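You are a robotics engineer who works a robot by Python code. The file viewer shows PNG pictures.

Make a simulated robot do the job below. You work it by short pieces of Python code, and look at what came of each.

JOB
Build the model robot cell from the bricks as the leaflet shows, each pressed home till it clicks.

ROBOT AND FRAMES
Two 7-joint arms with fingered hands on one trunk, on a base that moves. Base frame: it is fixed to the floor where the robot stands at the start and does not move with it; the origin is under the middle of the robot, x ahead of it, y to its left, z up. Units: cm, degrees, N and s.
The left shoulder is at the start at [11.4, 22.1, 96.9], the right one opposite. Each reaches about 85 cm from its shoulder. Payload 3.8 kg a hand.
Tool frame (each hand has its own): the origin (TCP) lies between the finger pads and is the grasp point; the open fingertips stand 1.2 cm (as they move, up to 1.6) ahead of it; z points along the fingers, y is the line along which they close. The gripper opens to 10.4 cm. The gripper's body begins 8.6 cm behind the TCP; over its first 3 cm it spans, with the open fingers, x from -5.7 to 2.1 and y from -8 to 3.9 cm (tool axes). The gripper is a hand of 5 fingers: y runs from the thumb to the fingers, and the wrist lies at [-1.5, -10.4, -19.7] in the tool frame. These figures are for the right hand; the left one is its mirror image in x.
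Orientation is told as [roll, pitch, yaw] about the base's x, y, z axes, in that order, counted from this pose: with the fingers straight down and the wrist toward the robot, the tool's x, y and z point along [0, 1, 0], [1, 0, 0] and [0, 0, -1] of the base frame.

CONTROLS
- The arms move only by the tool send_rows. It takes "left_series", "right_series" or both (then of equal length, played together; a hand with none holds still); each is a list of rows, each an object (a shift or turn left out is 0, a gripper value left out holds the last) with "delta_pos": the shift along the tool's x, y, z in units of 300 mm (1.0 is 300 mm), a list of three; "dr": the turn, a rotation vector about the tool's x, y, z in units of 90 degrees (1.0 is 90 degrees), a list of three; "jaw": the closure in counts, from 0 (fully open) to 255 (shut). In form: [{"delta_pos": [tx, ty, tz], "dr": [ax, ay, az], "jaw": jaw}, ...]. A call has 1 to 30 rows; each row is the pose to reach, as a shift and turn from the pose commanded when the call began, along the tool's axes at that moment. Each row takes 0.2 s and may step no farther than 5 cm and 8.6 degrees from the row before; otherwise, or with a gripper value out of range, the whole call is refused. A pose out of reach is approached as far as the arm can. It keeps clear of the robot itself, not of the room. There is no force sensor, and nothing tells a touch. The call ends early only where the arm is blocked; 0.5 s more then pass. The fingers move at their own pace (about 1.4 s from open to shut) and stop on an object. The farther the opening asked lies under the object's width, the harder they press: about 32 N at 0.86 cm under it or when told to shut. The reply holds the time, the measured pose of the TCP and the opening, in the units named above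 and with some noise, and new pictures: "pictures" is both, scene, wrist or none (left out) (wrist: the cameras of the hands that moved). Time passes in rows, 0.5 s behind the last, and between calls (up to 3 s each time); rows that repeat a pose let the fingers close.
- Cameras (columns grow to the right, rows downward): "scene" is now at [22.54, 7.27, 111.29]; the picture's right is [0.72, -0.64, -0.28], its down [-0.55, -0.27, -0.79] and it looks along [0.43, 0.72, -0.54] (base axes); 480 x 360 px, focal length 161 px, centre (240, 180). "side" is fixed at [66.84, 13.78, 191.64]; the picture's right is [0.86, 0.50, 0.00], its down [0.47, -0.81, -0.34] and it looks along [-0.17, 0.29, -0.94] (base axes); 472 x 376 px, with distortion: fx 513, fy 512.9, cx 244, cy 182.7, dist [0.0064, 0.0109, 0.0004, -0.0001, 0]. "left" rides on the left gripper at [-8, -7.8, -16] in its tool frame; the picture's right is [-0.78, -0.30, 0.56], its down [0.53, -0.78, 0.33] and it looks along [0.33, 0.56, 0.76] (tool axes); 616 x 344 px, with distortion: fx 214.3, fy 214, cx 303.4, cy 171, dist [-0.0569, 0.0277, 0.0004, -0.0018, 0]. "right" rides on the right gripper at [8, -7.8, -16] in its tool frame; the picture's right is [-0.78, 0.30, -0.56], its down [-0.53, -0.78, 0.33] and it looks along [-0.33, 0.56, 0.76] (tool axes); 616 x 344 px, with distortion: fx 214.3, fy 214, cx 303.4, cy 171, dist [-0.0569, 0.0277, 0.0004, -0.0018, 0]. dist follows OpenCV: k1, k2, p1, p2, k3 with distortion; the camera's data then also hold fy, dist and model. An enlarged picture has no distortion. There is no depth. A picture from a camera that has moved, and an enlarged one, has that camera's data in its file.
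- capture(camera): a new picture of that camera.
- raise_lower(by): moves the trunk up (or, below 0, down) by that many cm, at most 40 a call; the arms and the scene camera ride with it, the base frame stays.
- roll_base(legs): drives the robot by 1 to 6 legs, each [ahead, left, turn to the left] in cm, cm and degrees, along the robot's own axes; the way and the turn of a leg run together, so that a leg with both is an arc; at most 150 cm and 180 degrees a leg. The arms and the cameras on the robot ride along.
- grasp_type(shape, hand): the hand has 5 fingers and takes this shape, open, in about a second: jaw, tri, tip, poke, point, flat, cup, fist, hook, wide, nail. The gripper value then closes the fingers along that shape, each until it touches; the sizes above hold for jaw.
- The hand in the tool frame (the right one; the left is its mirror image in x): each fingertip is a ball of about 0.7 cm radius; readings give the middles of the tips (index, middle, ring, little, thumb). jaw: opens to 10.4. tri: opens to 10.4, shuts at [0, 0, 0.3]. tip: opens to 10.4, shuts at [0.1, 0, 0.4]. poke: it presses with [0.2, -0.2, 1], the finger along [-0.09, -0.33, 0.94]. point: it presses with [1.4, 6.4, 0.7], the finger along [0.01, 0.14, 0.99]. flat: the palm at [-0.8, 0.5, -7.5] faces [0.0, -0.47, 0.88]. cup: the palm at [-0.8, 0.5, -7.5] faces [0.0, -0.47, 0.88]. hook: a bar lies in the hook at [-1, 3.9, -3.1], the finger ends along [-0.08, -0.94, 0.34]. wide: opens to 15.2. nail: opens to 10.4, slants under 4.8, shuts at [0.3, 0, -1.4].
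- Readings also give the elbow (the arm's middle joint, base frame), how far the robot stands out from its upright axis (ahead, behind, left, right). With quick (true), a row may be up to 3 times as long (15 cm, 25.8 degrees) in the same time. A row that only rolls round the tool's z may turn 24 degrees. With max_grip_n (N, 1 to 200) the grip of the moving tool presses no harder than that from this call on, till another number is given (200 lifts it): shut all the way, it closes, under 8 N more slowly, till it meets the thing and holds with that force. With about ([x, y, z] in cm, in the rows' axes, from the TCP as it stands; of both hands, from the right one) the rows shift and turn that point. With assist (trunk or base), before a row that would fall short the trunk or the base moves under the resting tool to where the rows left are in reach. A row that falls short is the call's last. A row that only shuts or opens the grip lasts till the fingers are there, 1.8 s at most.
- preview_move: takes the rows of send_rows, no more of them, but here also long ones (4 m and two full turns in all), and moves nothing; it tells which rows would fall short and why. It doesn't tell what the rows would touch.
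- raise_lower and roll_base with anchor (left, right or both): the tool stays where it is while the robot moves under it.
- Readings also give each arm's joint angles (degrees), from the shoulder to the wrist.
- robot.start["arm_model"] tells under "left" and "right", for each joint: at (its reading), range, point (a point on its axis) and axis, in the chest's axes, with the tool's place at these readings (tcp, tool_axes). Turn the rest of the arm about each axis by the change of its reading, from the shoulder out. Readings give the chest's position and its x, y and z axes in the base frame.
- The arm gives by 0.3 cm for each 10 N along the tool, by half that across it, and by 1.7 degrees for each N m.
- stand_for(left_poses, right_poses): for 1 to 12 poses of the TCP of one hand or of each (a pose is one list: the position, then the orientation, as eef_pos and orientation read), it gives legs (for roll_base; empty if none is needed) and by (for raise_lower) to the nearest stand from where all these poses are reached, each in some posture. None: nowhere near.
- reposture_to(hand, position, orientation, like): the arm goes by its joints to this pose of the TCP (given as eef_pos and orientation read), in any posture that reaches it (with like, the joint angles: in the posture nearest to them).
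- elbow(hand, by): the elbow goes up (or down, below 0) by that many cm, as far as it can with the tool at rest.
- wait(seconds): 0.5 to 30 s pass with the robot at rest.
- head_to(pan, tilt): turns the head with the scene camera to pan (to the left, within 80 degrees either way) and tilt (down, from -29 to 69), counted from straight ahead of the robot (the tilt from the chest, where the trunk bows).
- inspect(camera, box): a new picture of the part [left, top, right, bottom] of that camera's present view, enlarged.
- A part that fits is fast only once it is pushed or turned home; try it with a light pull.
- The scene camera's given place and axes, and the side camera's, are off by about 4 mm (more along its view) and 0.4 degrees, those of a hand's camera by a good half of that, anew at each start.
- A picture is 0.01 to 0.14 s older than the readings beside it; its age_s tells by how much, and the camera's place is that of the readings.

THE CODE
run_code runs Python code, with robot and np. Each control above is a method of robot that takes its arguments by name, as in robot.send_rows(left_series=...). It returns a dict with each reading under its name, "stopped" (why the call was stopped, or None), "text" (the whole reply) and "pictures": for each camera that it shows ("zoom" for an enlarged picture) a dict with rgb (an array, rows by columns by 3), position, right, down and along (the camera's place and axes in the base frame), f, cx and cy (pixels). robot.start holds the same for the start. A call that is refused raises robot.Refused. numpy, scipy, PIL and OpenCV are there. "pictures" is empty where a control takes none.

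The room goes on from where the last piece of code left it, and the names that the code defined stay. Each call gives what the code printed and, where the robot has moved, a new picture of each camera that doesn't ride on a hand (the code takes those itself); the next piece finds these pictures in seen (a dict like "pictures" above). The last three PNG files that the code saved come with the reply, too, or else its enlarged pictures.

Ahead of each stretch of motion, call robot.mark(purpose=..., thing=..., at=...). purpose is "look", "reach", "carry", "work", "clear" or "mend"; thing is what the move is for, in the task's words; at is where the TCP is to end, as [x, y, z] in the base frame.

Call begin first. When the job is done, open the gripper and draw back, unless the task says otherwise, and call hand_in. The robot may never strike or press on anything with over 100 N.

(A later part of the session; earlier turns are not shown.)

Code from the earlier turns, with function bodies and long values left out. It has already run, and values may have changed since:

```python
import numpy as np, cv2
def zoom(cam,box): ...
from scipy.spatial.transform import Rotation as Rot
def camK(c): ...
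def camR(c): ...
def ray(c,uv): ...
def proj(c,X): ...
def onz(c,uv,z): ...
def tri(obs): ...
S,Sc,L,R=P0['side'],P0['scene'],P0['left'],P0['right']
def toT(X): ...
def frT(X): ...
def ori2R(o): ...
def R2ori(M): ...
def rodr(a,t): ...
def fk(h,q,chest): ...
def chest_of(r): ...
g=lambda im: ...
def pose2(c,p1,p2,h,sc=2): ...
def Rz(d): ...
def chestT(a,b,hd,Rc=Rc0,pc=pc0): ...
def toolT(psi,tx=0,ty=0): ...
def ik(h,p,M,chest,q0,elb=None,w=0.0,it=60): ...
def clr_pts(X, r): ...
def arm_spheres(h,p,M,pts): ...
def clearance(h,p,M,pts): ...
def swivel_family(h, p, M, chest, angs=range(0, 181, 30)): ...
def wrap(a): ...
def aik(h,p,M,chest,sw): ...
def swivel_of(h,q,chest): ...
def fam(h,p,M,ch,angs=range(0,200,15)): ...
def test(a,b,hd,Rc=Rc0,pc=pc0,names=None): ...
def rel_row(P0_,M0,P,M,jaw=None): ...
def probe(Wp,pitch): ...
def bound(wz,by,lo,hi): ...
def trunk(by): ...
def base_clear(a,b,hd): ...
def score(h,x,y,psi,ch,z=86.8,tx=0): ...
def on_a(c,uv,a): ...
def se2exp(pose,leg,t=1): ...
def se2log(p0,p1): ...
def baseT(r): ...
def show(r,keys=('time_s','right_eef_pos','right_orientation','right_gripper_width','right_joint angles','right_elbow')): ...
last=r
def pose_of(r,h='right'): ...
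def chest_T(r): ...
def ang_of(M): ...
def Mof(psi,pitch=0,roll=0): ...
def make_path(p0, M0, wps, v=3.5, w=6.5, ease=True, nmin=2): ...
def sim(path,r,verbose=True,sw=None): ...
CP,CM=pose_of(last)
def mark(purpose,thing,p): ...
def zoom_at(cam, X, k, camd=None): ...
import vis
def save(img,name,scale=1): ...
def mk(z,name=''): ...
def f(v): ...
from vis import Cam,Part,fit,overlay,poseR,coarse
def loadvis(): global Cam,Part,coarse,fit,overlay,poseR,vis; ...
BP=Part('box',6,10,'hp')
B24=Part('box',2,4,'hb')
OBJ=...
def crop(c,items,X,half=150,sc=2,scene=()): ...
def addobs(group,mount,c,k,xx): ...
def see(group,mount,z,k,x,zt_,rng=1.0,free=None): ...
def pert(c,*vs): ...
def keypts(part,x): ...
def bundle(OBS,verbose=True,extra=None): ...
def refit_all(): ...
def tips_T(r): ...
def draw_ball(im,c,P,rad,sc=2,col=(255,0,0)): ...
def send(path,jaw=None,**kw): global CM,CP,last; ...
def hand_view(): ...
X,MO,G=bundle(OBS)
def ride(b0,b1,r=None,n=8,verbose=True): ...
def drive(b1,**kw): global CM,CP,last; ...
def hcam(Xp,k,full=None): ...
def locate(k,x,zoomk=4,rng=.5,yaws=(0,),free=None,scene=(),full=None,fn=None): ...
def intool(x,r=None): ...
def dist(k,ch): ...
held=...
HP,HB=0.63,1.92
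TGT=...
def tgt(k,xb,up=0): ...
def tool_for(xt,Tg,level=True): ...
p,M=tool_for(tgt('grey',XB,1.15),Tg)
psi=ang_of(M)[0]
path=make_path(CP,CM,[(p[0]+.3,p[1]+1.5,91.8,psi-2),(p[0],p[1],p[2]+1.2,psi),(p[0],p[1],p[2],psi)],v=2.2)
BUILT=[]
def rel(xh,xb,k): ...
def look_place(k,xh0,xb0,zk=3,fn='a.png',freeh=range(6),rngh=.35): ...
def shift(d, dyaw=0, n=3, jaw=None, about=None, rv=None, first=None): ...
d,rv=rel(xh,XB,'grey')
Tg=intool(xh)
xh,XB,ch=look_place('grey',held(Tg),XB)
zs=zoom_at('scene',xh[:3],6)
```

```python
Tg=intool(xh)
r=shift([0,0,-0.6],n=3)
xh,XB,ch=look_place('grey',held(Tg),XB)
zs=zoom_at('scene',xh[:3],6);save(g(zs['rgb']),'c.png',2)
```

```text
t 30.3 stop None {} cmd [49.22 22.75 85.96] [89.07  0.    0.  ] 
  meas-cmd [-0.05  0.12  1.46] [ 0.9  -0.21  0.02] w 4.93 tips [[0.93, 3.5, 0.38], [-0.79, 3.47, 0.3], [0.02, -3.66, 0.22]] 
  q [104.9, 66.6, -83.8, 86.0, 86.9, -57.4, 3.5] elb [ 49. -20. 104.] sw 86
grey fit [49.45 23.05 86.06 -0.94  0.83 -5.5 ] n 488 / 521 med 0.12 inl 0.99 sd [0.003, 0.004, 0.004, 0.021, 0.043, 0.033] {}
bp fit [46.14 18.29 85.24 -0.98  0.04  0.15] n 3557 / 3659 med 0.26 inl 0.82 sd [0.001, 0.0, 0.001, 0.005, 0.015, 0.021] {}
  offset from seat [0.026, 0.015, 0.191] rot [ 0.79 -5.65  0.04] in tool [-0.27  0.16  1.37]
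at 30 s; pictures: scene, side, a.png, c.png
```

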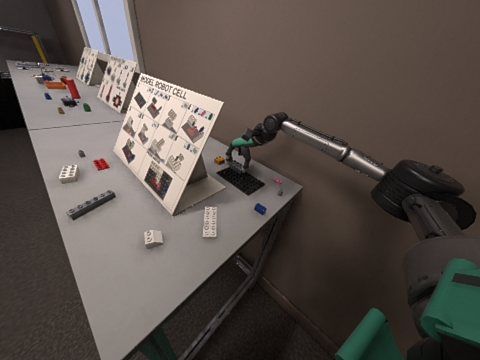

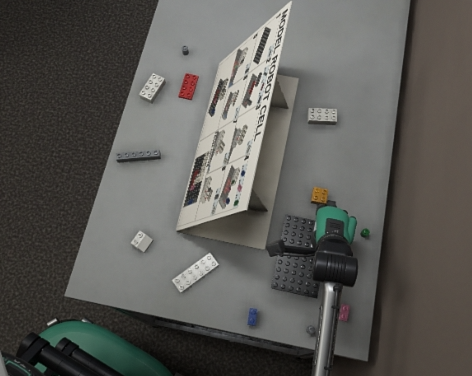

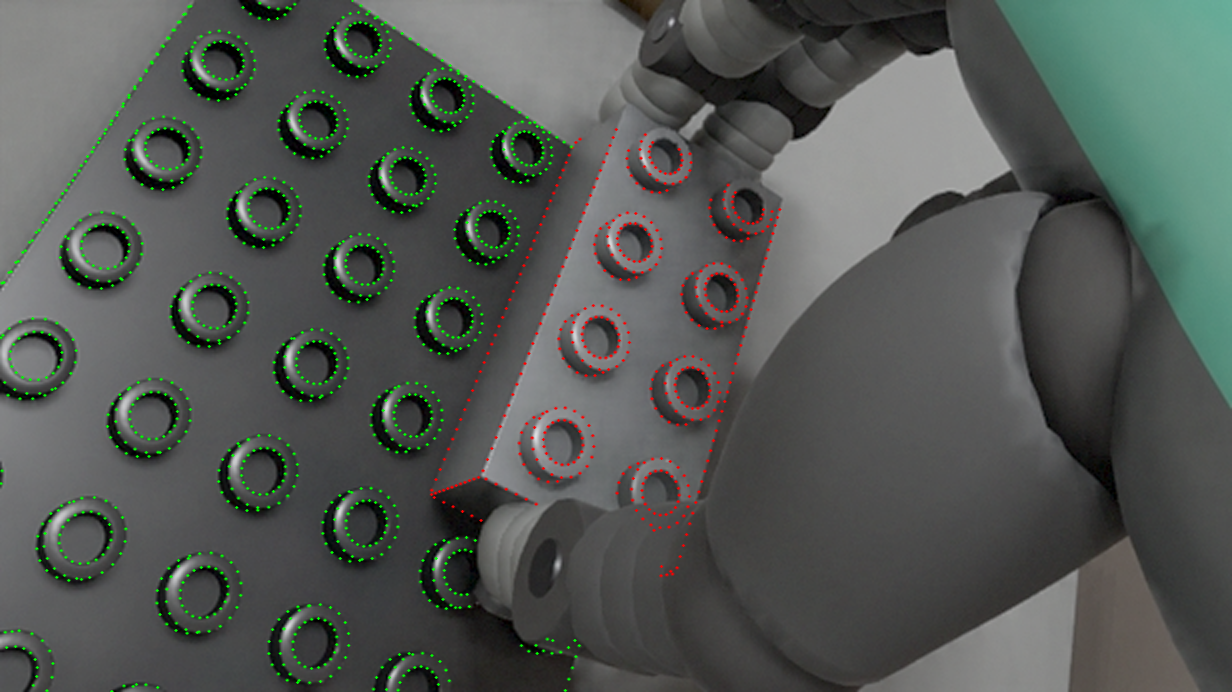

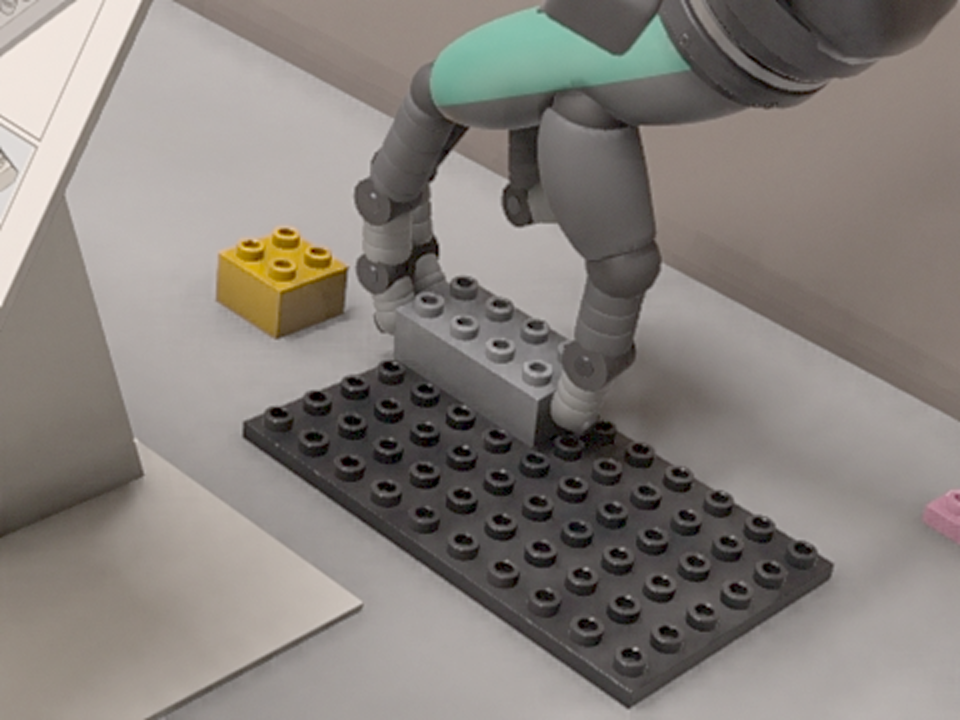

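```python
Tg=intool(xh)
r=shift([0.15,0,-0.45],n=3,rv=[0,2,0],about=pose_of(last)[0])
xh,XB,ch=look_place('grey',held(Tg),XB)
zs=zoom_at('scene',xh[:3],6);save(g(zs['rgb']),'c.png',2)
```

```text
t 31.2 stop None {} cmd [49.32 22.75 85.51] [89.08  0.03  2.  ] 
  meas-cmd [-0.06  0.19  1.69] [ 0.93 -0.21  0.02] w 4.87 tips [[0.93, 3.5, 0.38], [-0.79, 3.47, 0.3], [0.02, -3.66, 0.22]] 
  q [104.1, 66.3, -83.2, 84.2, 89.5, -57.3, 2.0] elb [ 49. -20. 104.] sw 86
grey fit [49.48 22.91 85.9  -0.82  0.55 -1.17] n 513 / 542 med 0.12 inl 0.99 sd [0.002, 0.003, 0.004, 0.02, 0.039, 0.03] {}
bp fit [46.18 18.15 85.23 -0.88 -0.09  0.09] n 3538 / 3635 med 0.28 inl 0.80 sd [0.001, 0.0, 0.001, 0.005, 0.015, 0.024] {}
  offset from seat [0.021, 0.015, 0.049] rot [ 0.64 -1.26  0.06] in tool [-0.26 -0.04  1.29]
at 31 s; pictures: scene, side, a.png, c.png
```

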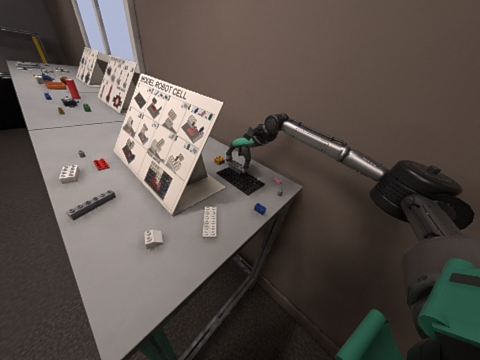

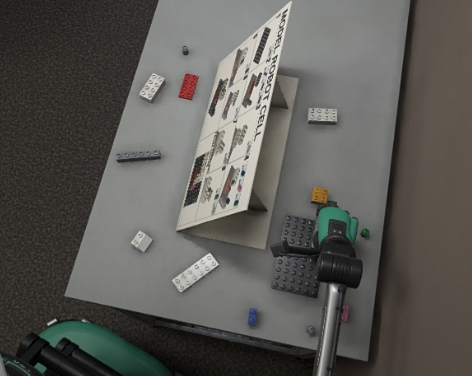

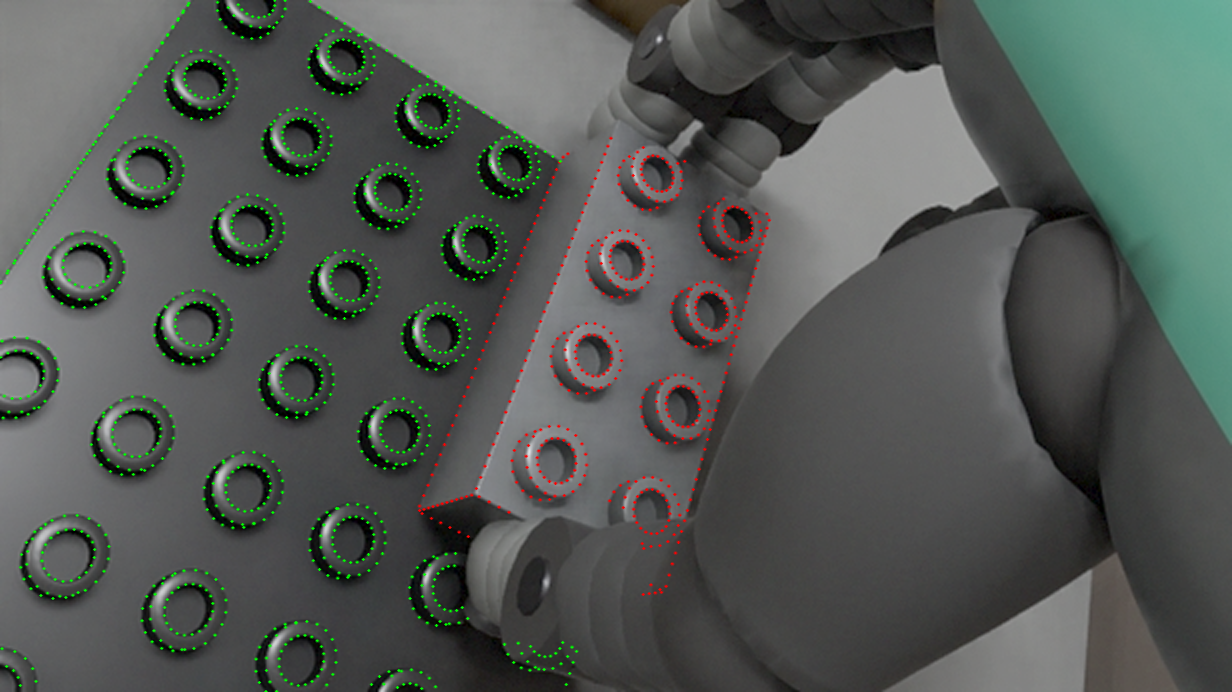

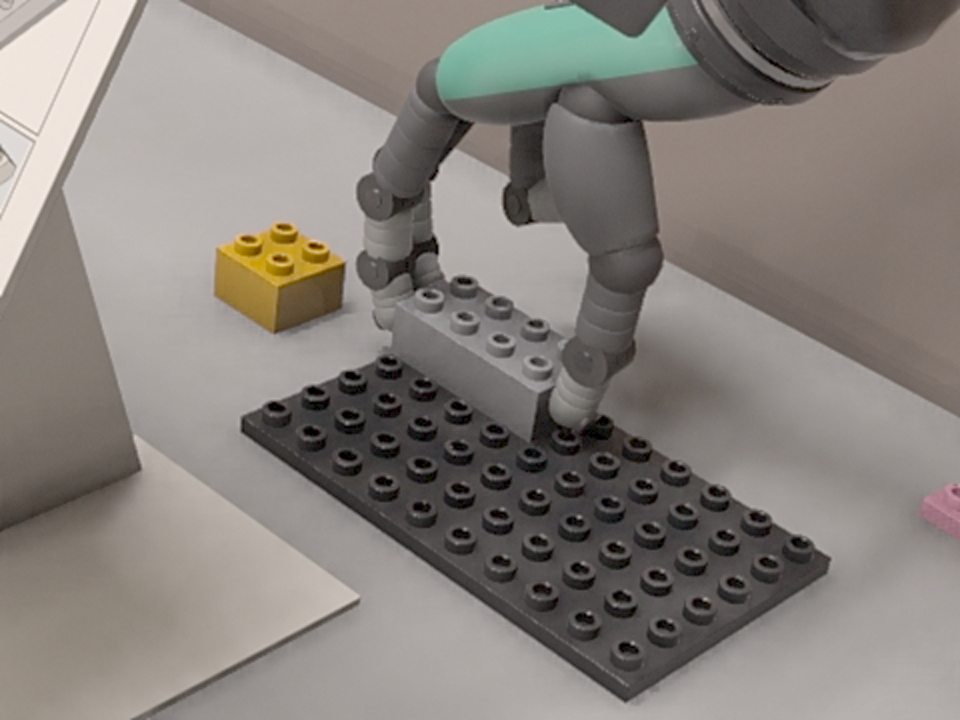

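```python
Tg=intool(xh)
r=shift([0.0,0,-0.35],n=2,rv=[-1.5,0.5,0],about=pose_of(last)[0])
xh,XB,ch=look_place('grey',held(Tg),XB)
```

```text
t 31.9 stop None {} cmd [49.3  22.7  85.16] [89.08  1.54  2.48] 
  meas-cmd [-0.02  0.15  2.01] [ 1.34 -0.   -0.28] w 4.87 tips [[0.93, 3.5, 0.38], [-0.79, 3.47, 0.3], [0.02, -3.66, 0.22]] 
  q [104.2, 65.6, -83.1, 83.0, 90.3, -58.4, 1.5] elb [ 49. -20. 104.] sw 86
grey fit [49.47 22.94 85.89 -1.    0.   -0.16] n 492 / 528 med 0.11 inl 0.98 sd [0.002, 0.003, 0.004, 0.018, 0.036, 0.027] {}
bp fit [46.16 18.19 85.29 -1.02 -0.12  0.19] n 3545 / 3633 med 0.28 inl 0.80 sd [0.001, 0.0, 0.001, 0.005, 0.016, 0.025] {}
  offset from seat [0.016, 0.009, -0.005] rot [ 0.12 -0.35  0.02] in tool [-0.24  0.1   1.27]
at 32 s; pictures: scene, side, a.png
```

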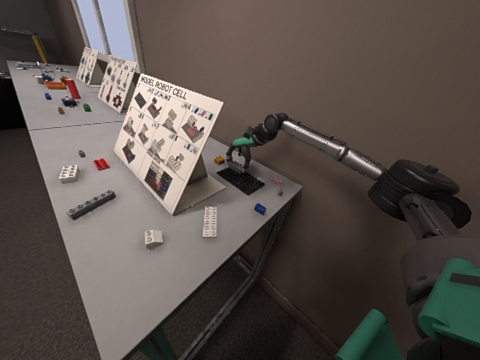

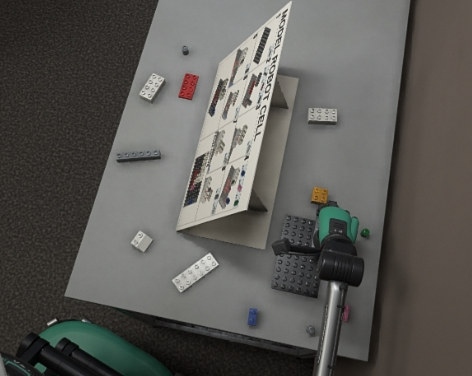

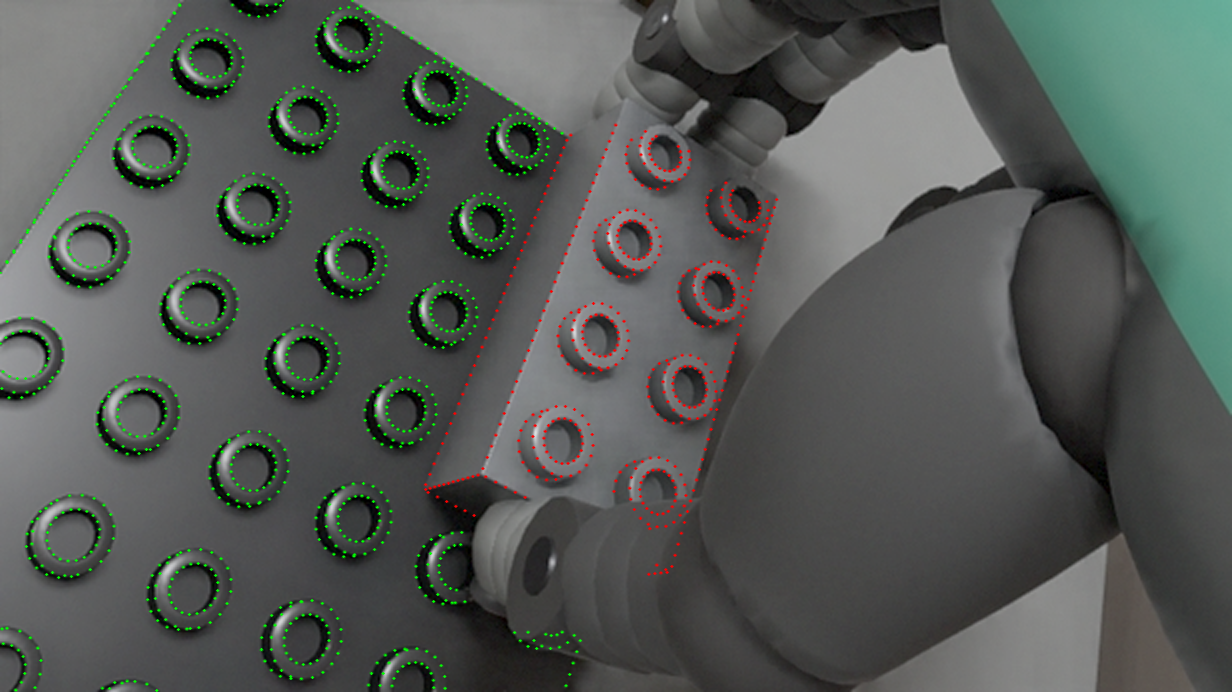

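```python
Tg=intool(xh);pm,Mm=pose_of(last)
def goto(p,M,n=3,jaw=None):
    rv=Rot.from_matrix(M@CM.T).as_rotvec();p0,M0=CP.copy(),CM.copy()
    return [(p0+(p-p0)*i/n,Rot.from_rotvec(rv*i/n).as_matrix()@M0) for i in range(1,n+1)]
r=send(goto(np.r_[CP[:2]+[0,.05],pm[2]+0.2],Mm,4))
XB0=XB.copy();xh,XBl,ch=look_place('grey',held(Tg),XB)
zs=zoom_at('scene',xh[:3],6);save(g(zs['rgb']),'c.png',2)
```

```text
t 33.1 stop None {} cmd [49.3  22.75 87.37] [88.8  0.2  2.5] 
  meas-cmd [0.02 0.15 0.1 ] [ 0.  -0.   0.1] w 4.87 tips [[0.93, 3.5, 0.38], [-0.79, 3.47, 0.3], [0.07, -3.74, 0.28]] 
  q [104.4, 66.2, -82.4, 83.8, 90.1, -59.2, 1.8] elb [ 49. -20. 104.] sw 85
grey fit [49.66 22.86 85.97 -1.16 -0.1  -0.46] n 510 / 548 med 0.12 inl 0.99 sd [0.002, 0.003, 0.004, 0.019, 0.039, 0.03] {}
bp fit [46.35 18.11 85.35 -1.18 -0.19 -0.12] n 3438 / 3514 med 0.27 inl 0.81 sd [0.001, 0.0, 0.001, 0.005, 0.016, 0.025] {}
  offset from seat [0.016, 0.008, -0.001] rot [ 0.08 -0.34  0.02] in tool [-0.4  -0.03  1.48]
at 33 s; pictures: scene, side, a.png, c.png
```

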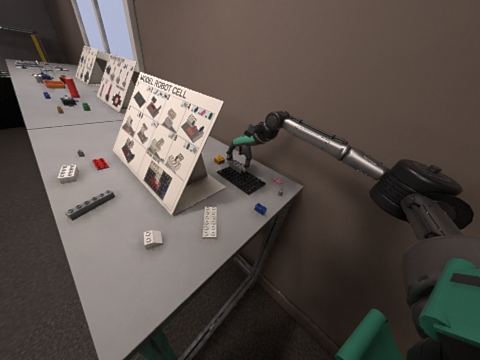

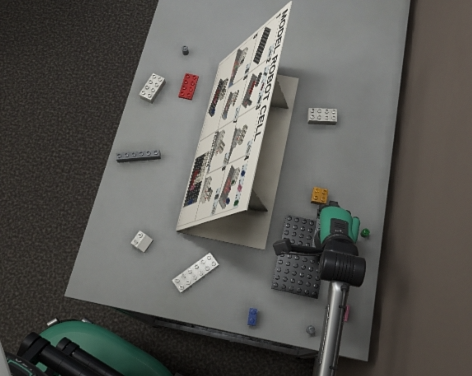

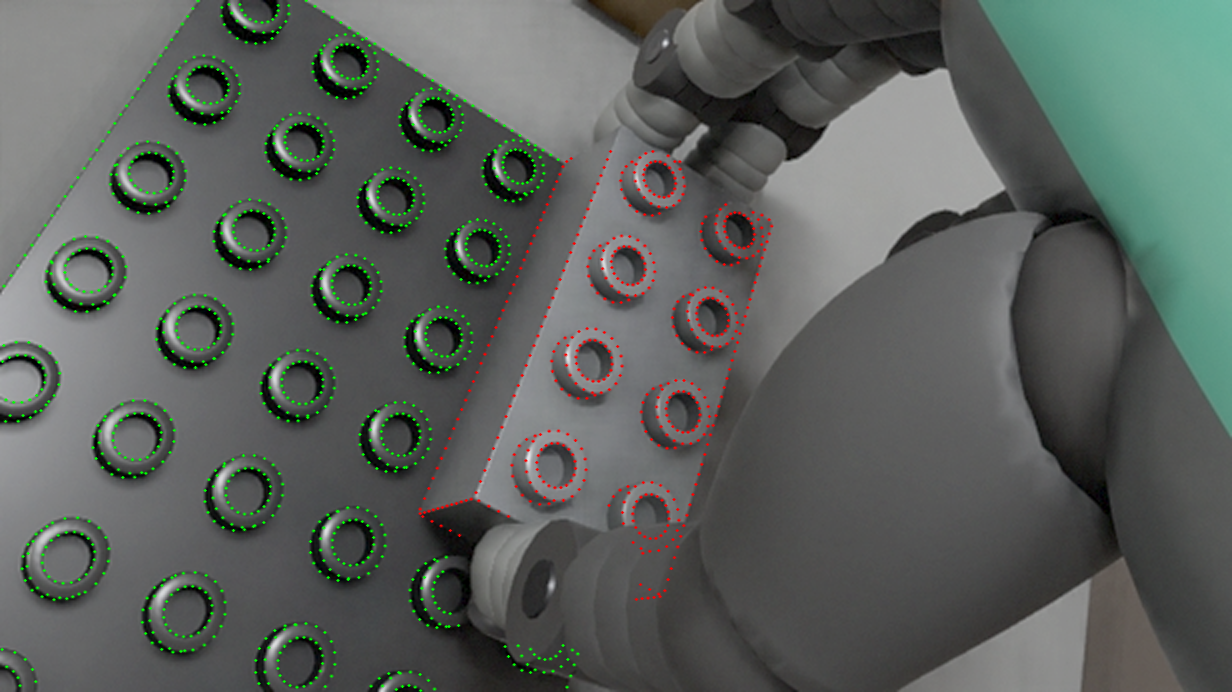

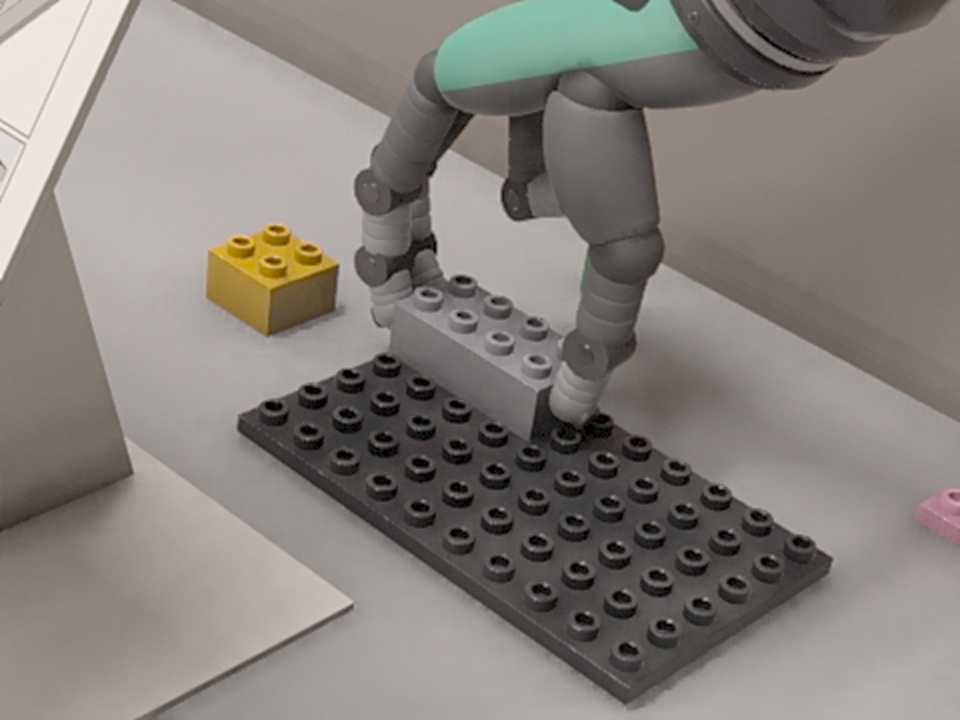

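```python
BUILT=['grey'];XB=XBl.copy();XB[2]=85.22;XB[4:]=0
x16=X['1x6'].copy();x16[2]=85.22
def jaw_for(wd): return float(np.clip((10.18-wd)/(10.18-8.19)*52,0,255))
path=make_path(CP,CM,[(CP[0],CP[1],91,89),(46,14,96,92),(38,7.5,99,98),(22,8,100,105),(11,18,97,107),(x16[0]+.3,x16[1]-1.5,93.5,107),(x16[0],x16[1],91.5,107.1)])
sim(path,last)
```

```text
0 [49.3 22.8 89.3] [89.  0.  1.] q [106.  66. -82.  85.  89. -61.   3.] e0.0 sw84 elb [ 49. -20. 104.] [ 8.9 16.7  6.4]
1 [49.1 22.  92.4] [89.  0.  0.] q [109.  67. -81.  86.  89. -65.   3.] e0.0 sw82 elb [ 49. -21. 105.] [ 9.2 18.8  5. ]
2 [48.2 19.1 94. ] [90.  0.  0.] q [111.  72. -80.  93.  90. -68.   4.] e0.0 sw81 elb [ 49. -23. 105.] [ 9.1 20.3  5.7]
3 [47.  16.1 95.2] [91.  0.  0.] q [112.  77. -79. 100.  91. -70.   6.] e0.0 sw81 elb [ 49. -26. 105.] [ 8.9 21.8  7.7]
4 [45.5 13.3 96.4] [92.  0.  0.] q [113.  81. -78. 106.  93. -72.   6.] e0.0 sw80 elb [ 49. -28. 105.] [ 9.  23.4 10.1]
5 [43.5 10.7 97.4] [94.  0.  0.] q [115.  85. -76. 112.  95. -74.   8.] e0.0 sw79 elb [ 49. -30. 105.] [ 9.1 24.4  9.5]
6 [41.   8.6 98.4] [96.  0.  0.] q [116.  88. -75. 118.  97. -75.   9.] e0.0 sw79 elb [ 49. -32. 105.] [ 9.4 24.4  8.6]
7 [37.8  7.5 99. ] [98.  0.  0.] q [117.  88. -74. 123.  98. -76.  12.] e0.0 sw79 elb [ 49. -32. 105.] [ 9.4 24.4  7.1]
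8 [34.4  7.5 99.4] [100.   0.   0.] q [118.  85. -73. 126.  98. -77.  17.] e0.0 sw80 elb [ 49. -30. 106.] [ 9.2 24.4  5.2]
9 [31.   7.6 99.6] [102.   0.   0.] q [119.  82. -72. 129.  98. -77.  22.] e0.0 sw81 elb [ 49. -29. 106.] [ 9.1 24.4  4.6]
10 [27.6  7.7 99.8] [103.   0.   0.] q [120.  78. -72. 131.  97. -78.  27.] e0.0 sw82 elb [ 49. -27. 107.] [ 9.  24.4  4.4]
11 [ 24.2   7.9 100. ] [104.   0.   0.] q [120.  73. -72. 133.  96. -78.  32.] e0.0 sw84 elb [ 49. -24. 107.] [ 9.2 24.4  4.5]
12 [ 20.8   8.2 100. ] [105.   0.   0.] q [121.  67. -72. 134.  94. -79.  38.] e0.0 sw86 elb [ 49. -21. 108.] [ 9.7 24.4  5.8]
13 [17.8  9.8 99.5] [106.   0.   0.] q [121.  60. -74. 132.  91. -78.  43.] e0.0 sw88 elb [ 48. -18. 109.] [10.6 23.8  6.8]
14 [15.2 12.  98.8] [106.   0.   0.] q [121.  53. -76. 128.  87. -78.  45.] e0.0 sw90 elb [ 46. -15. 110.] [12.  22.5  8. ]
15 [13.1 14.6 98. ] [107.   0.   0.] q [120.  47. -78. 124.  84. -77.  47.] e0.0 sw91 elb [ 45. -12. 110.] [13.5 21.3  9.4]
16 [11.3 17.4 97.2] [107.   0.   0.] q [119.  41. -80. 118.  81. -75.  47.] e0.0 sw91 elb [ 43.  -9. 110.] [15.2 20.3 10.5]
17 [10.  20.5 96.4] [107.   0.   0.] q [118.  35. -82. 112.  79. -74.  46.] e0.0 sw91 elb [ 41.  -7. 110.] [17.  19.4 11.2]
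18 [ 9.1 23.7 95.8] [107.   0.   0.] q [117.  30. -83. 104.  78. -72.  43.] e0.0 sw91 elb [ 40.  -5. 109.] [18.8 18.6  9.8]
19 [ 8.4 27.  95.1] [107.   0.   0.] q [116.  26. -84.  96.  77. -70.  40.] e0.0 sw91 elb [ 38.  -3. 109.] [20.7 17.9  8.2]
20 [ 7.7 30.1 94. ] [107.   0.   0.] q [115.  21. -85.  88.  77. -68.  37.] e0.0 sw90 elb [ 36.  -2. 108.] [22.7 17.1  7. ]
21 [ 7.3 31.9 92.5] [107.   0.   0.] q [113.  18. -86.  84.  76. -66.  35.] e0.0 sw90 elb [ 34.  -1. 108.] [23.9 16.4  6.3]
22 [ 7.2 32.6 91.5] [107.   0.   0.] q [113.  17. -86.  82.  75. -65.  35.] e0.0 sw90 elb [ 34.  -1. 107.] [24.3 16.   5.9]
at 33 s; pictures: none, as the robot has not moved
```

```python
mark('clear','dark grey 2x4 brick',[CP[0],CP[1],91])
robot.send_rows(right_series=[{'jaw':jaw_for(7.6)}])
mark('reach','dark grey 1x6 brick',[x16[0],x16[1],86.8])
jl=[jaw_for(7.6)]*3+[jaw_for(3.4)]*(len(path)-3)
r=send(path,jaw=jl)
full=hand_view();x16,c=locate('1x6',x16,zoomk=3,full=full,fn='a.png')
cs_=pert(mk(zoom_at('side',XB[:3]+[0,0,1],4,S)),MO['side']);sc=[(OBJ[j][0],tgt(j,XB)) for j in BUILT]
xb_,_=fit([cs_],BP,XB,scene=sc,ws=(.2,.1,.07,.05));save(overlay(cs_,[(BP,xb_),(B24,tgt('grey',xb_))]),'b.png')
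```

```text
t 39.8 stop None {} cmd [ 7.2  32.56 91.5 ] [107.1   0.    0. ] 
  meas-cmd [-0.04  0.04  0.06] [-0.1  -0.03 -0.2 ] w 2.93 tips [[0.76, 2.33, 0.4], [-0.94, 2.34, 0.43], [0.05, -2.28, 0.26]] 
  q [112.1, 16.8, -86.1, 81.7, 75.2, -65.2, 34.6] elb [ 34.  -1. 107.] sw 90
1x6 fit [  7.25  32.52  85.04 -72.94   0.     0.  ] n 334 / 403 med 0.11 inl 0.96 sd [0.001, 0.003, 0.006, 0.017] {}
 fit [46.37 18.01 85.22 -0.67  0.    0.  ] n 2937 / 3111 med 0.34 inl 0.78 sd [0.001, 0.001, 0.012] {}
at 40 s; pictures: scene, side, a.png, b.png
```

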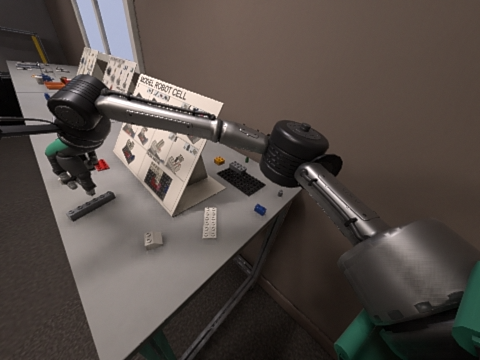

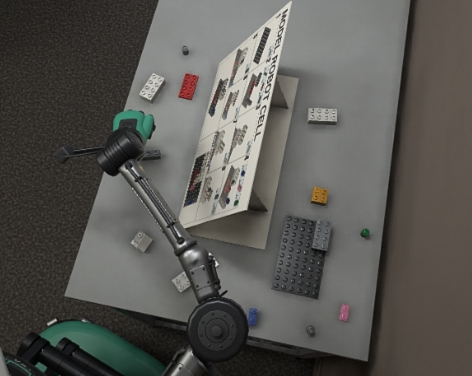

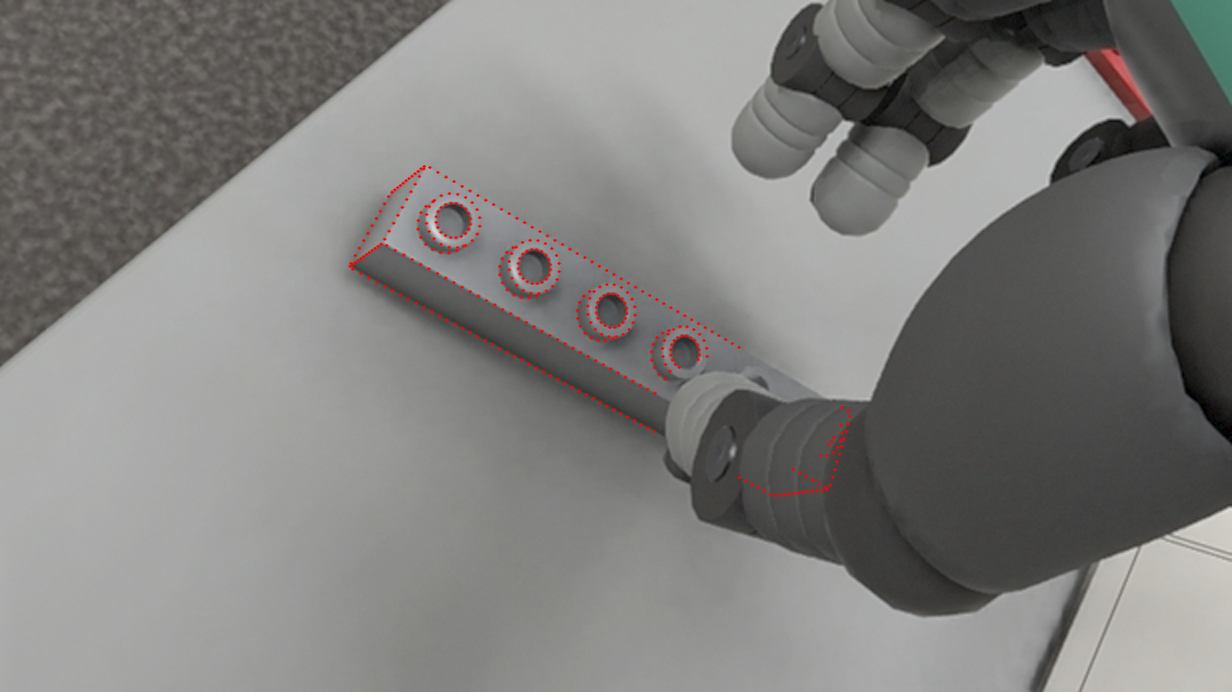

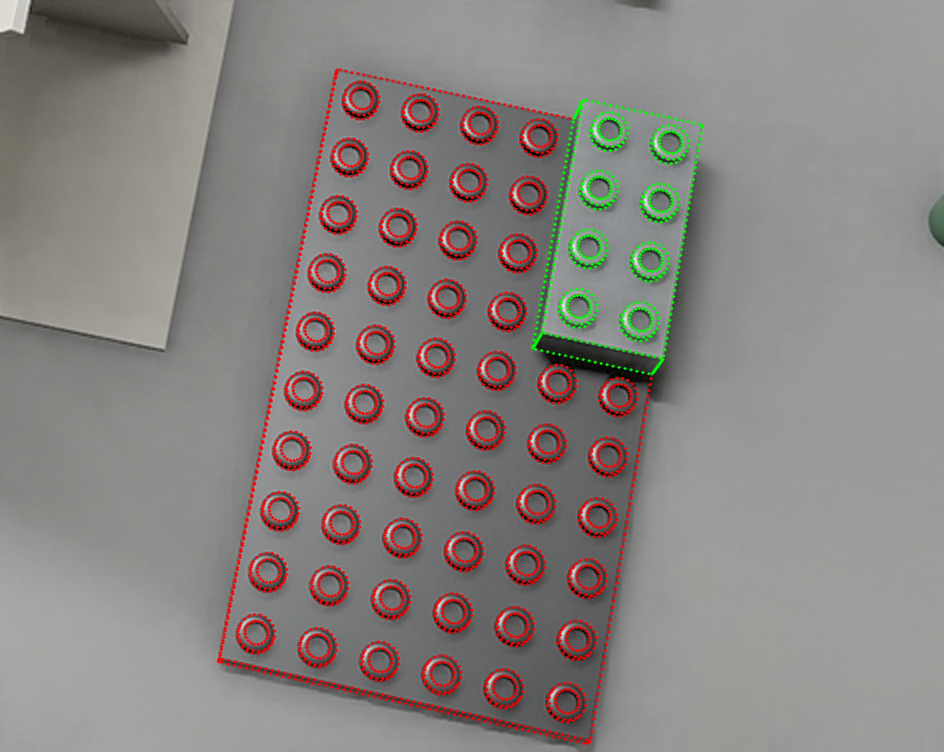

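```python
XB=xb_.copy()
def descend_to(x,psi,h,off=(0,0),v=1.3):
    # move so that the part's bottom centre comes to (off, h) in the tool frame
    M=Mof(psi);p=x[:3]-M@np.array([off[0],off[1],h]);e=pose_of(last)[0]-CP;p=p-e*0.5
    wp=[(p[0],p[1],max(p[2]+2.6,CP[2]-1.5),psi),(p[0],p[1],p[2],psi)] if CP[2]>p[2]+3 else [(p[0],p[1],p[2],psi)]
    return make_path(CP,CM,wp,v=v)
r=send(descend_to(x16,x16[3]+180,1.65,(-.1,0)))
r=send([(CP,CM)],jaw=255)
full=hand_view();xh,c=locate('1x6',x16,zoomk=3,full=full,free=range(6))
im=overlay(c,[(OBJ['1x6'][0],xh)])
for j in (0,1,4):draw_ball(im,c,tips_T(last)[j],.6,2,(0,255,0))
save(im,'a.png');Tg=intool(xh);print(Tg[0])
zs=zoom_at('scene',xh[:3]+[0,0,1],6);save(g(zs['rgb']),'b.png',2)
```

```text
t 41.2 stop None {} cmd [ 7.18 32.47 86.66] [107.06   0.     0.  ] 
  meas-cmd [-0.1  -0.03 -0.07] [-0.03  0.1  -0.16] w 2.93 tips [[0.76, 2.33, 0.4], [-0.94, 2.34, 0.43], [0.05, -2.28, 0.26]] 
  q [108.7, 17.6, -89.5, 83.6, 71.3, -60.8, 37.2] elb [ 34.  -1. 106.] sw 91
t 42.9 stop None {} cmd [ 7.18 32.47 86.66] [107.06   0.     0.  ] 
  meas-cmd [-0.11 -0.03 -0.02] [-0.03  0.1  -0.16] w 0.94 tips [[0.33, 1.41, 0.44], [-0.99, 1.2, 0.32], [0.18, -1.13, 0.31]] 
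  q [108.8, 17.6, -89.5, 83.6, 71.3, -60.8, 37.2] elb [ 34.  -1. 106.] sw 91
1x6 fit [  6.98  32.06  85.06 -73.13   0.37  -0.1 ] n 93 / 472 med 0.45 inl 0.71 sd [0.04, 0.059, 0.073, 0.503, 1.019, 0.755] {}
[ 0.2  -0.34  1.58]
at 43 s; pictures: scene, side, a.png, b.png
```

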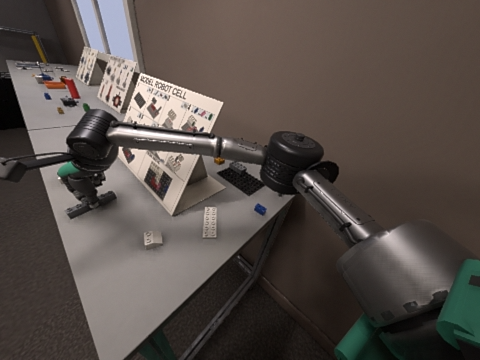

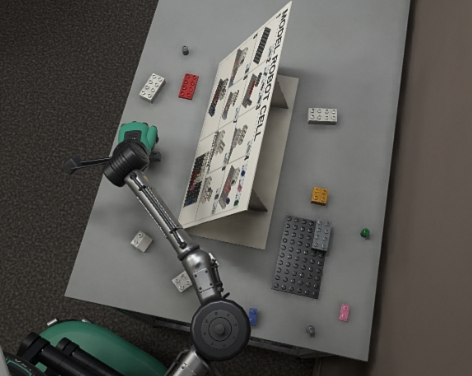

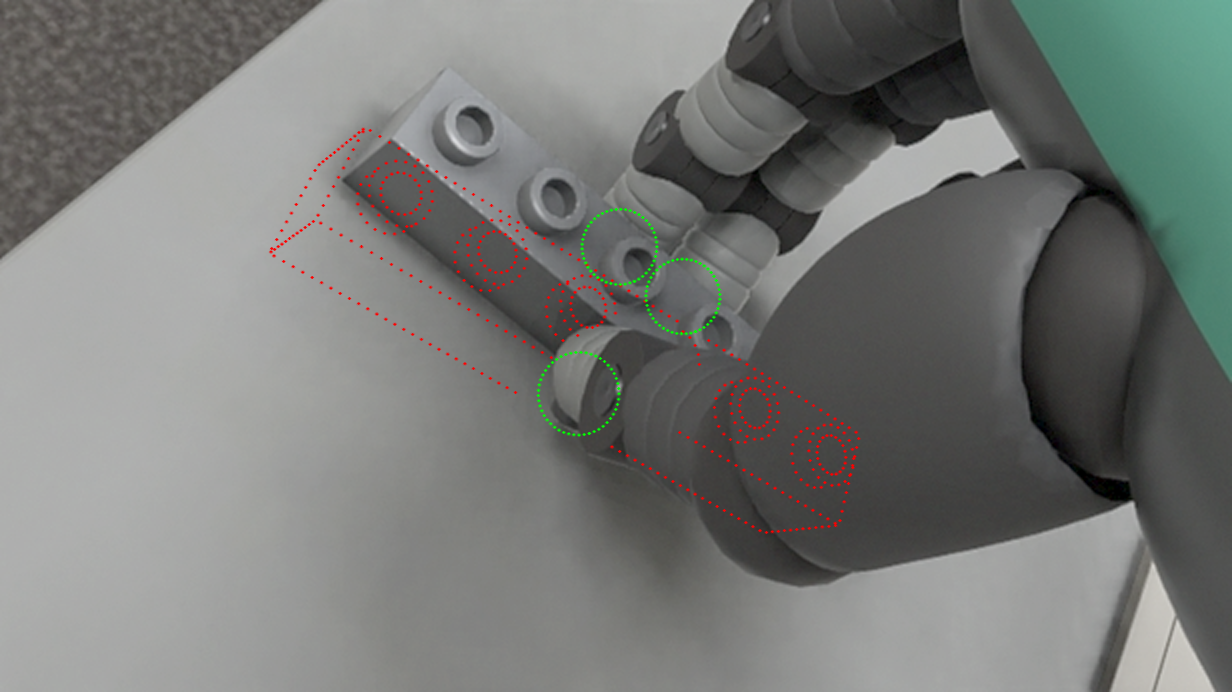

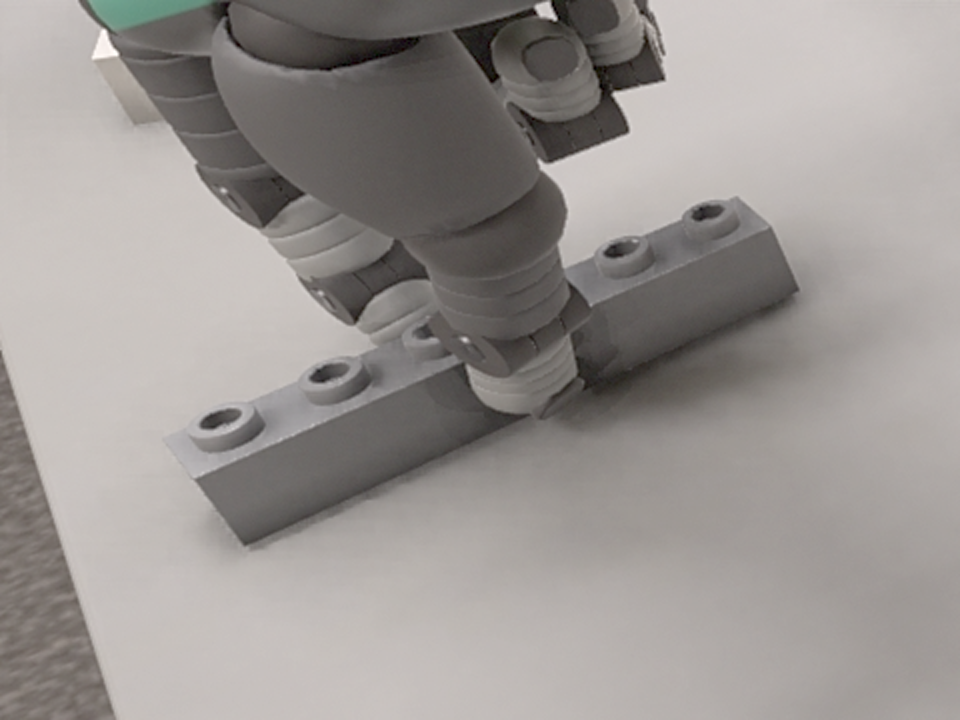

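```python
def hcam(Xp,k,full=None):
    z=zoom_at('right',Xp,k,full);c=pert(mk(z),MO['right']);ft=np.array(last['right_fingertips']);p,M=pose_of(last);b=[]
    for j in (0,1):
        b+=[(ft[j]+[0,.45*t,-t-.1],.72+.05*t) for t in (0,.7,1.4,2.1,2.8)]
    th0=ft[4];base=np.array([-.2,-2.6,-9.])
    b+=[(th0+[0,-.2*t,-t-.1],.8+.06*t) for t in (0,.7,1.4,2.1)]
    k1=th0+[0,-.5,-2.8]
    b+=[(k1+(base-k1)*t,1.0+1.0*t) for t in (0,.15,.3,.45,.6,.8,1)]
    c.balls=[(p+M@x,r_) for x,r_ in b];return c
def scam(Xp,k=6): return pert(mk(zoom_at('scene',Xp,k)),MO['scene'])
def find(k,x,cams,rng=.7,yaws=range(-16,17,2),free=range(6),scene=()):
    part=OBJ[k][0];x0=coarse(cams,part,x,rng=rng,yaws=yaws,scene=scene)
    xx,info=fit(cams,part,x0,free=(0,1,3) if part.kind!='round' else (0,1),ws=(.15,.1),scene=scene,verbose=False)
    print(k,end='');xx,info=fit(cams,part,xx,free=free,ws=(.12,.1,.07,.05,.05),scene=scene);return xx
c=hcam(x16[:3]+[-1,0,1.3],4,full);xh=find('1x6',x16,[c]);save(overlay(c,[(OBJ['1x6'][0],xh)]),'a.png')
c2=scam(xh[:3]+[0,0,1]);xs=find('1x6',xh,[c2],yaws=(0,));save(overlay(c2,[(OBJ['1x6'][0],xs)]),'b.png')
Tg=intool(xh);print(Tg[0])
```

```text
1x6 fit [  7.21  32.78  85.38 -82.77  -1.08  -1.49] n 271 / 285 med 0.18 inl 0.93 sd [0.004, 0.005, 0.009, 0.067, 0.06, 0.094] {}
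1x6 fit [  7.3   32.7   85.29 -82.97  -0.53  -1.46] n 450 / 526 med 0.25 inl 0.88 sd [0.002, 0.015, 0.012, 0.103, 0.156, 0.076] {}
[-0.24  0.28  1.26]
at 43 s; pictures: a.png, b.png
```

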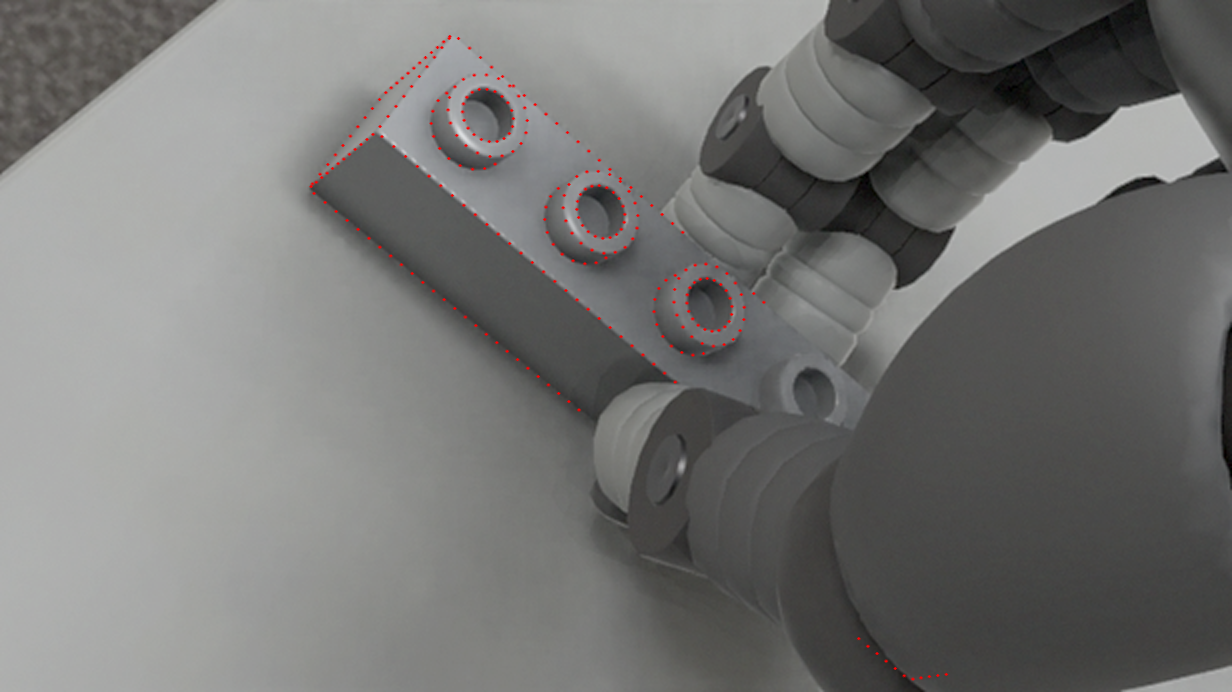

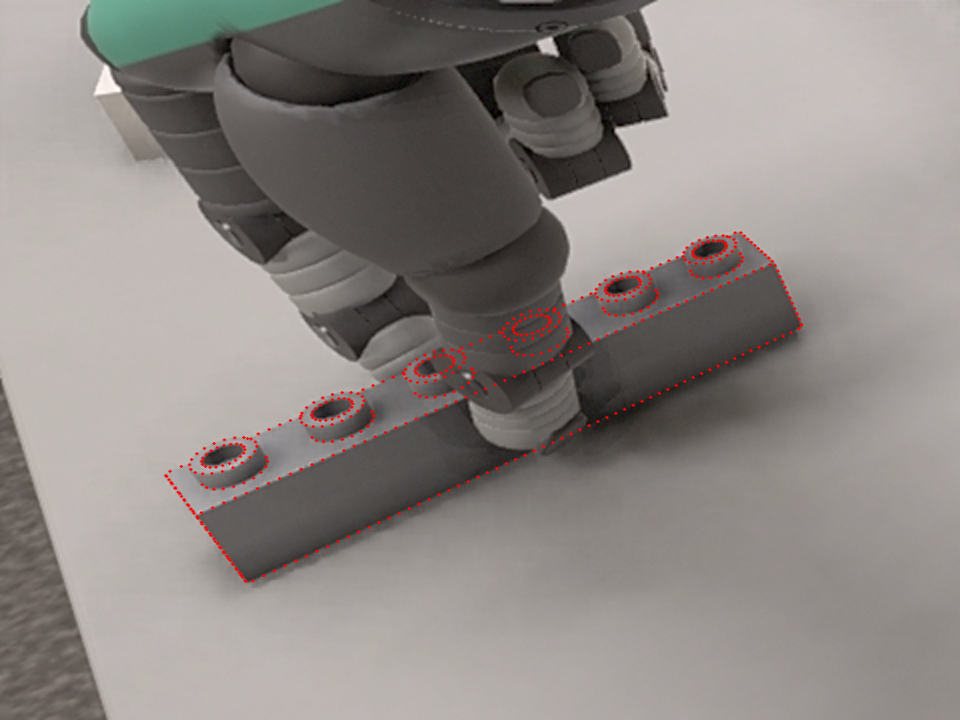

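```python
p,M=tool_for(tgt('1x6',XB,1.3),Tg,level=False);an=ang_of(M);print(p,an)
path=make_path(CP,CM,[(CP[0],CP[1],90,107),(9,24,94,107),(13,13,97,107),(24,7.5,98,105),(38,7,96,102),(p[0]-.8,p[1]-.5,92.5,*an),(p[0],p[1],p[2]+1.3,*an),(p[0],p[1],p[2],*an)],v=3.2)
w=sim(path,last,False);print(w,len(path))
mark('carry','dark grey 1x6 brick',[p[0],p[1],p[2]-1.3])
def look_place(k,xh0,xb0,zk=3.5,fn='a.png',freeh=range(6),rngh=.5,yaws=(0,),off=(0,0,0)):
    full=hand_view();part=OBJ[k][0]
    ch=hcam(xh0[:3]+[0,0,.7*part.H(vis.D)]+off,zk,full)
    xh=find(k,xh0,[ch],rng=rngh,yaws=yaws,free=freeh)
    cb=[ch]+[hcam(xb0[:3]+[-1.5,dy,1],3.5,full) for dy in(-4.5,4)]
    sc=[(part,xh)]+[(OBJ[j][0],tgt(j,xb0)) for j in BUILT]
    x0=coarse(cb,BP,xb0,rng=.6,step=.06,scene=sc)
    sc=[(part,xh)]+[(OBJ[j][0],tgt(j,x0)) for j in BUILT]
    xx,info=fit(cb,BP,x0,free=(0,1,2,3),ws=(.1,.07),scene=sc,verbose=False)
    print('bp',end='');xb,info=fit(cb,BP,xx,free=range(6),ws=(.06,.05),scene=sc)
    d,rv=rel(xh,xb,k);print('  offset from seat',d.round(3).tolist(),'rot',rv.round(2),'in tool',intool(xh)[0])
    if fn:save(overlay(ch,[(part,xh),(BP,xb)]+[(OBJ[j][0],tgt(j,xb)) for j in BUILT]),fn)
    return xh,xb,ch
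def scene_check(k,xh,xb,fn='c.png',free=range(6)):
    c=scam(xh[:3]+[0,0,.5]);part=OBJ[k][0];sc=[(part,xh)]+[(OBJ[j][0],tgt(j,xb)) for j in BUILT]
    x0=coarse([c],BP,xb,rng=.5,scene=sc);xb2,_=fit([c],BP,x0,free=(0,1,3),scene=sc,ws=(.12,.08,.06),verbose=False)
    x1=xh.copy();x1[:4]+=xb2[:4]-xb[:4]
    xs,info=fit([c],part,x1,free=free,scene=[(OBJ[j][0],tgt(j,xb2)) for j in BUILT],ws=(.12,.08,.06),verbose=False)
    d,rv=rel(xs,xb2,k);print('  scene: offset',d.round(3).tolist(),'rot',rv.round(2),'n',info['n'],'med %.2f'%info['med'])
    if fn:save(np.hstack([overlay(c,[]),overlay(c,[(part,xs),(BP,xb2)],scene=sc[1:])]),fn)
if w.min()>3:
    r=send(path)
    xh,XB,ch=look_place('1x6',held(Tg),XB,yaws=range(-6,7,2),off=(-1.5,0,0))
    scene_check('1x6',xh,XB)
```

```text
[46.13 10.47 88.41] [98.98 -1.47  1.21]
[ 9.02 15.04  4.59] 23
t 48.0 stop None {} cmd [46.13 10.47 88.41] [98.98 -1.47  1.21] 
  meas-cmd [0.04 0.03 0.05] [ 0.05 -0.1   0.12] w 0.8 tips [[0.9, 1.19, 0.36], [-0.95, 1.21, 0.4], [0.02, -1.2, 0.28]] 
  q [100.1, 90.5, -77.8, 111.2, 97.5, -57.9, -6.4] elb [ 49. -33. 104.] sw 87
1x6 fit [ 46.14  10.73  87.11 -81.55   0.23   0.59] n 283 / 298 med 0.16 inl 0.98 sd [0.002, 0.003, 0.006, 0.035, 0.047, 0.05] {}
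bp fit [46.26 18.14 85.25 -0.69  0.05 -0.03] n 2822 / 3788 med 0.30 inl 0.84 sd [0.001, 0.005, 0.005, 0.01, 0.023, 0.028] {}
  offset from seat [-0.029, -0.21, 1.237] rot [0.23 0.6  9.14] in tool [-0.03  0.2   1.35]
  scene: offset [-0.16, -0.267, 1.255] rot [-0.17  0.57  9.05] n 474 med 0.26
at 48 s; pictures: scene, side, a.png, c.png
```

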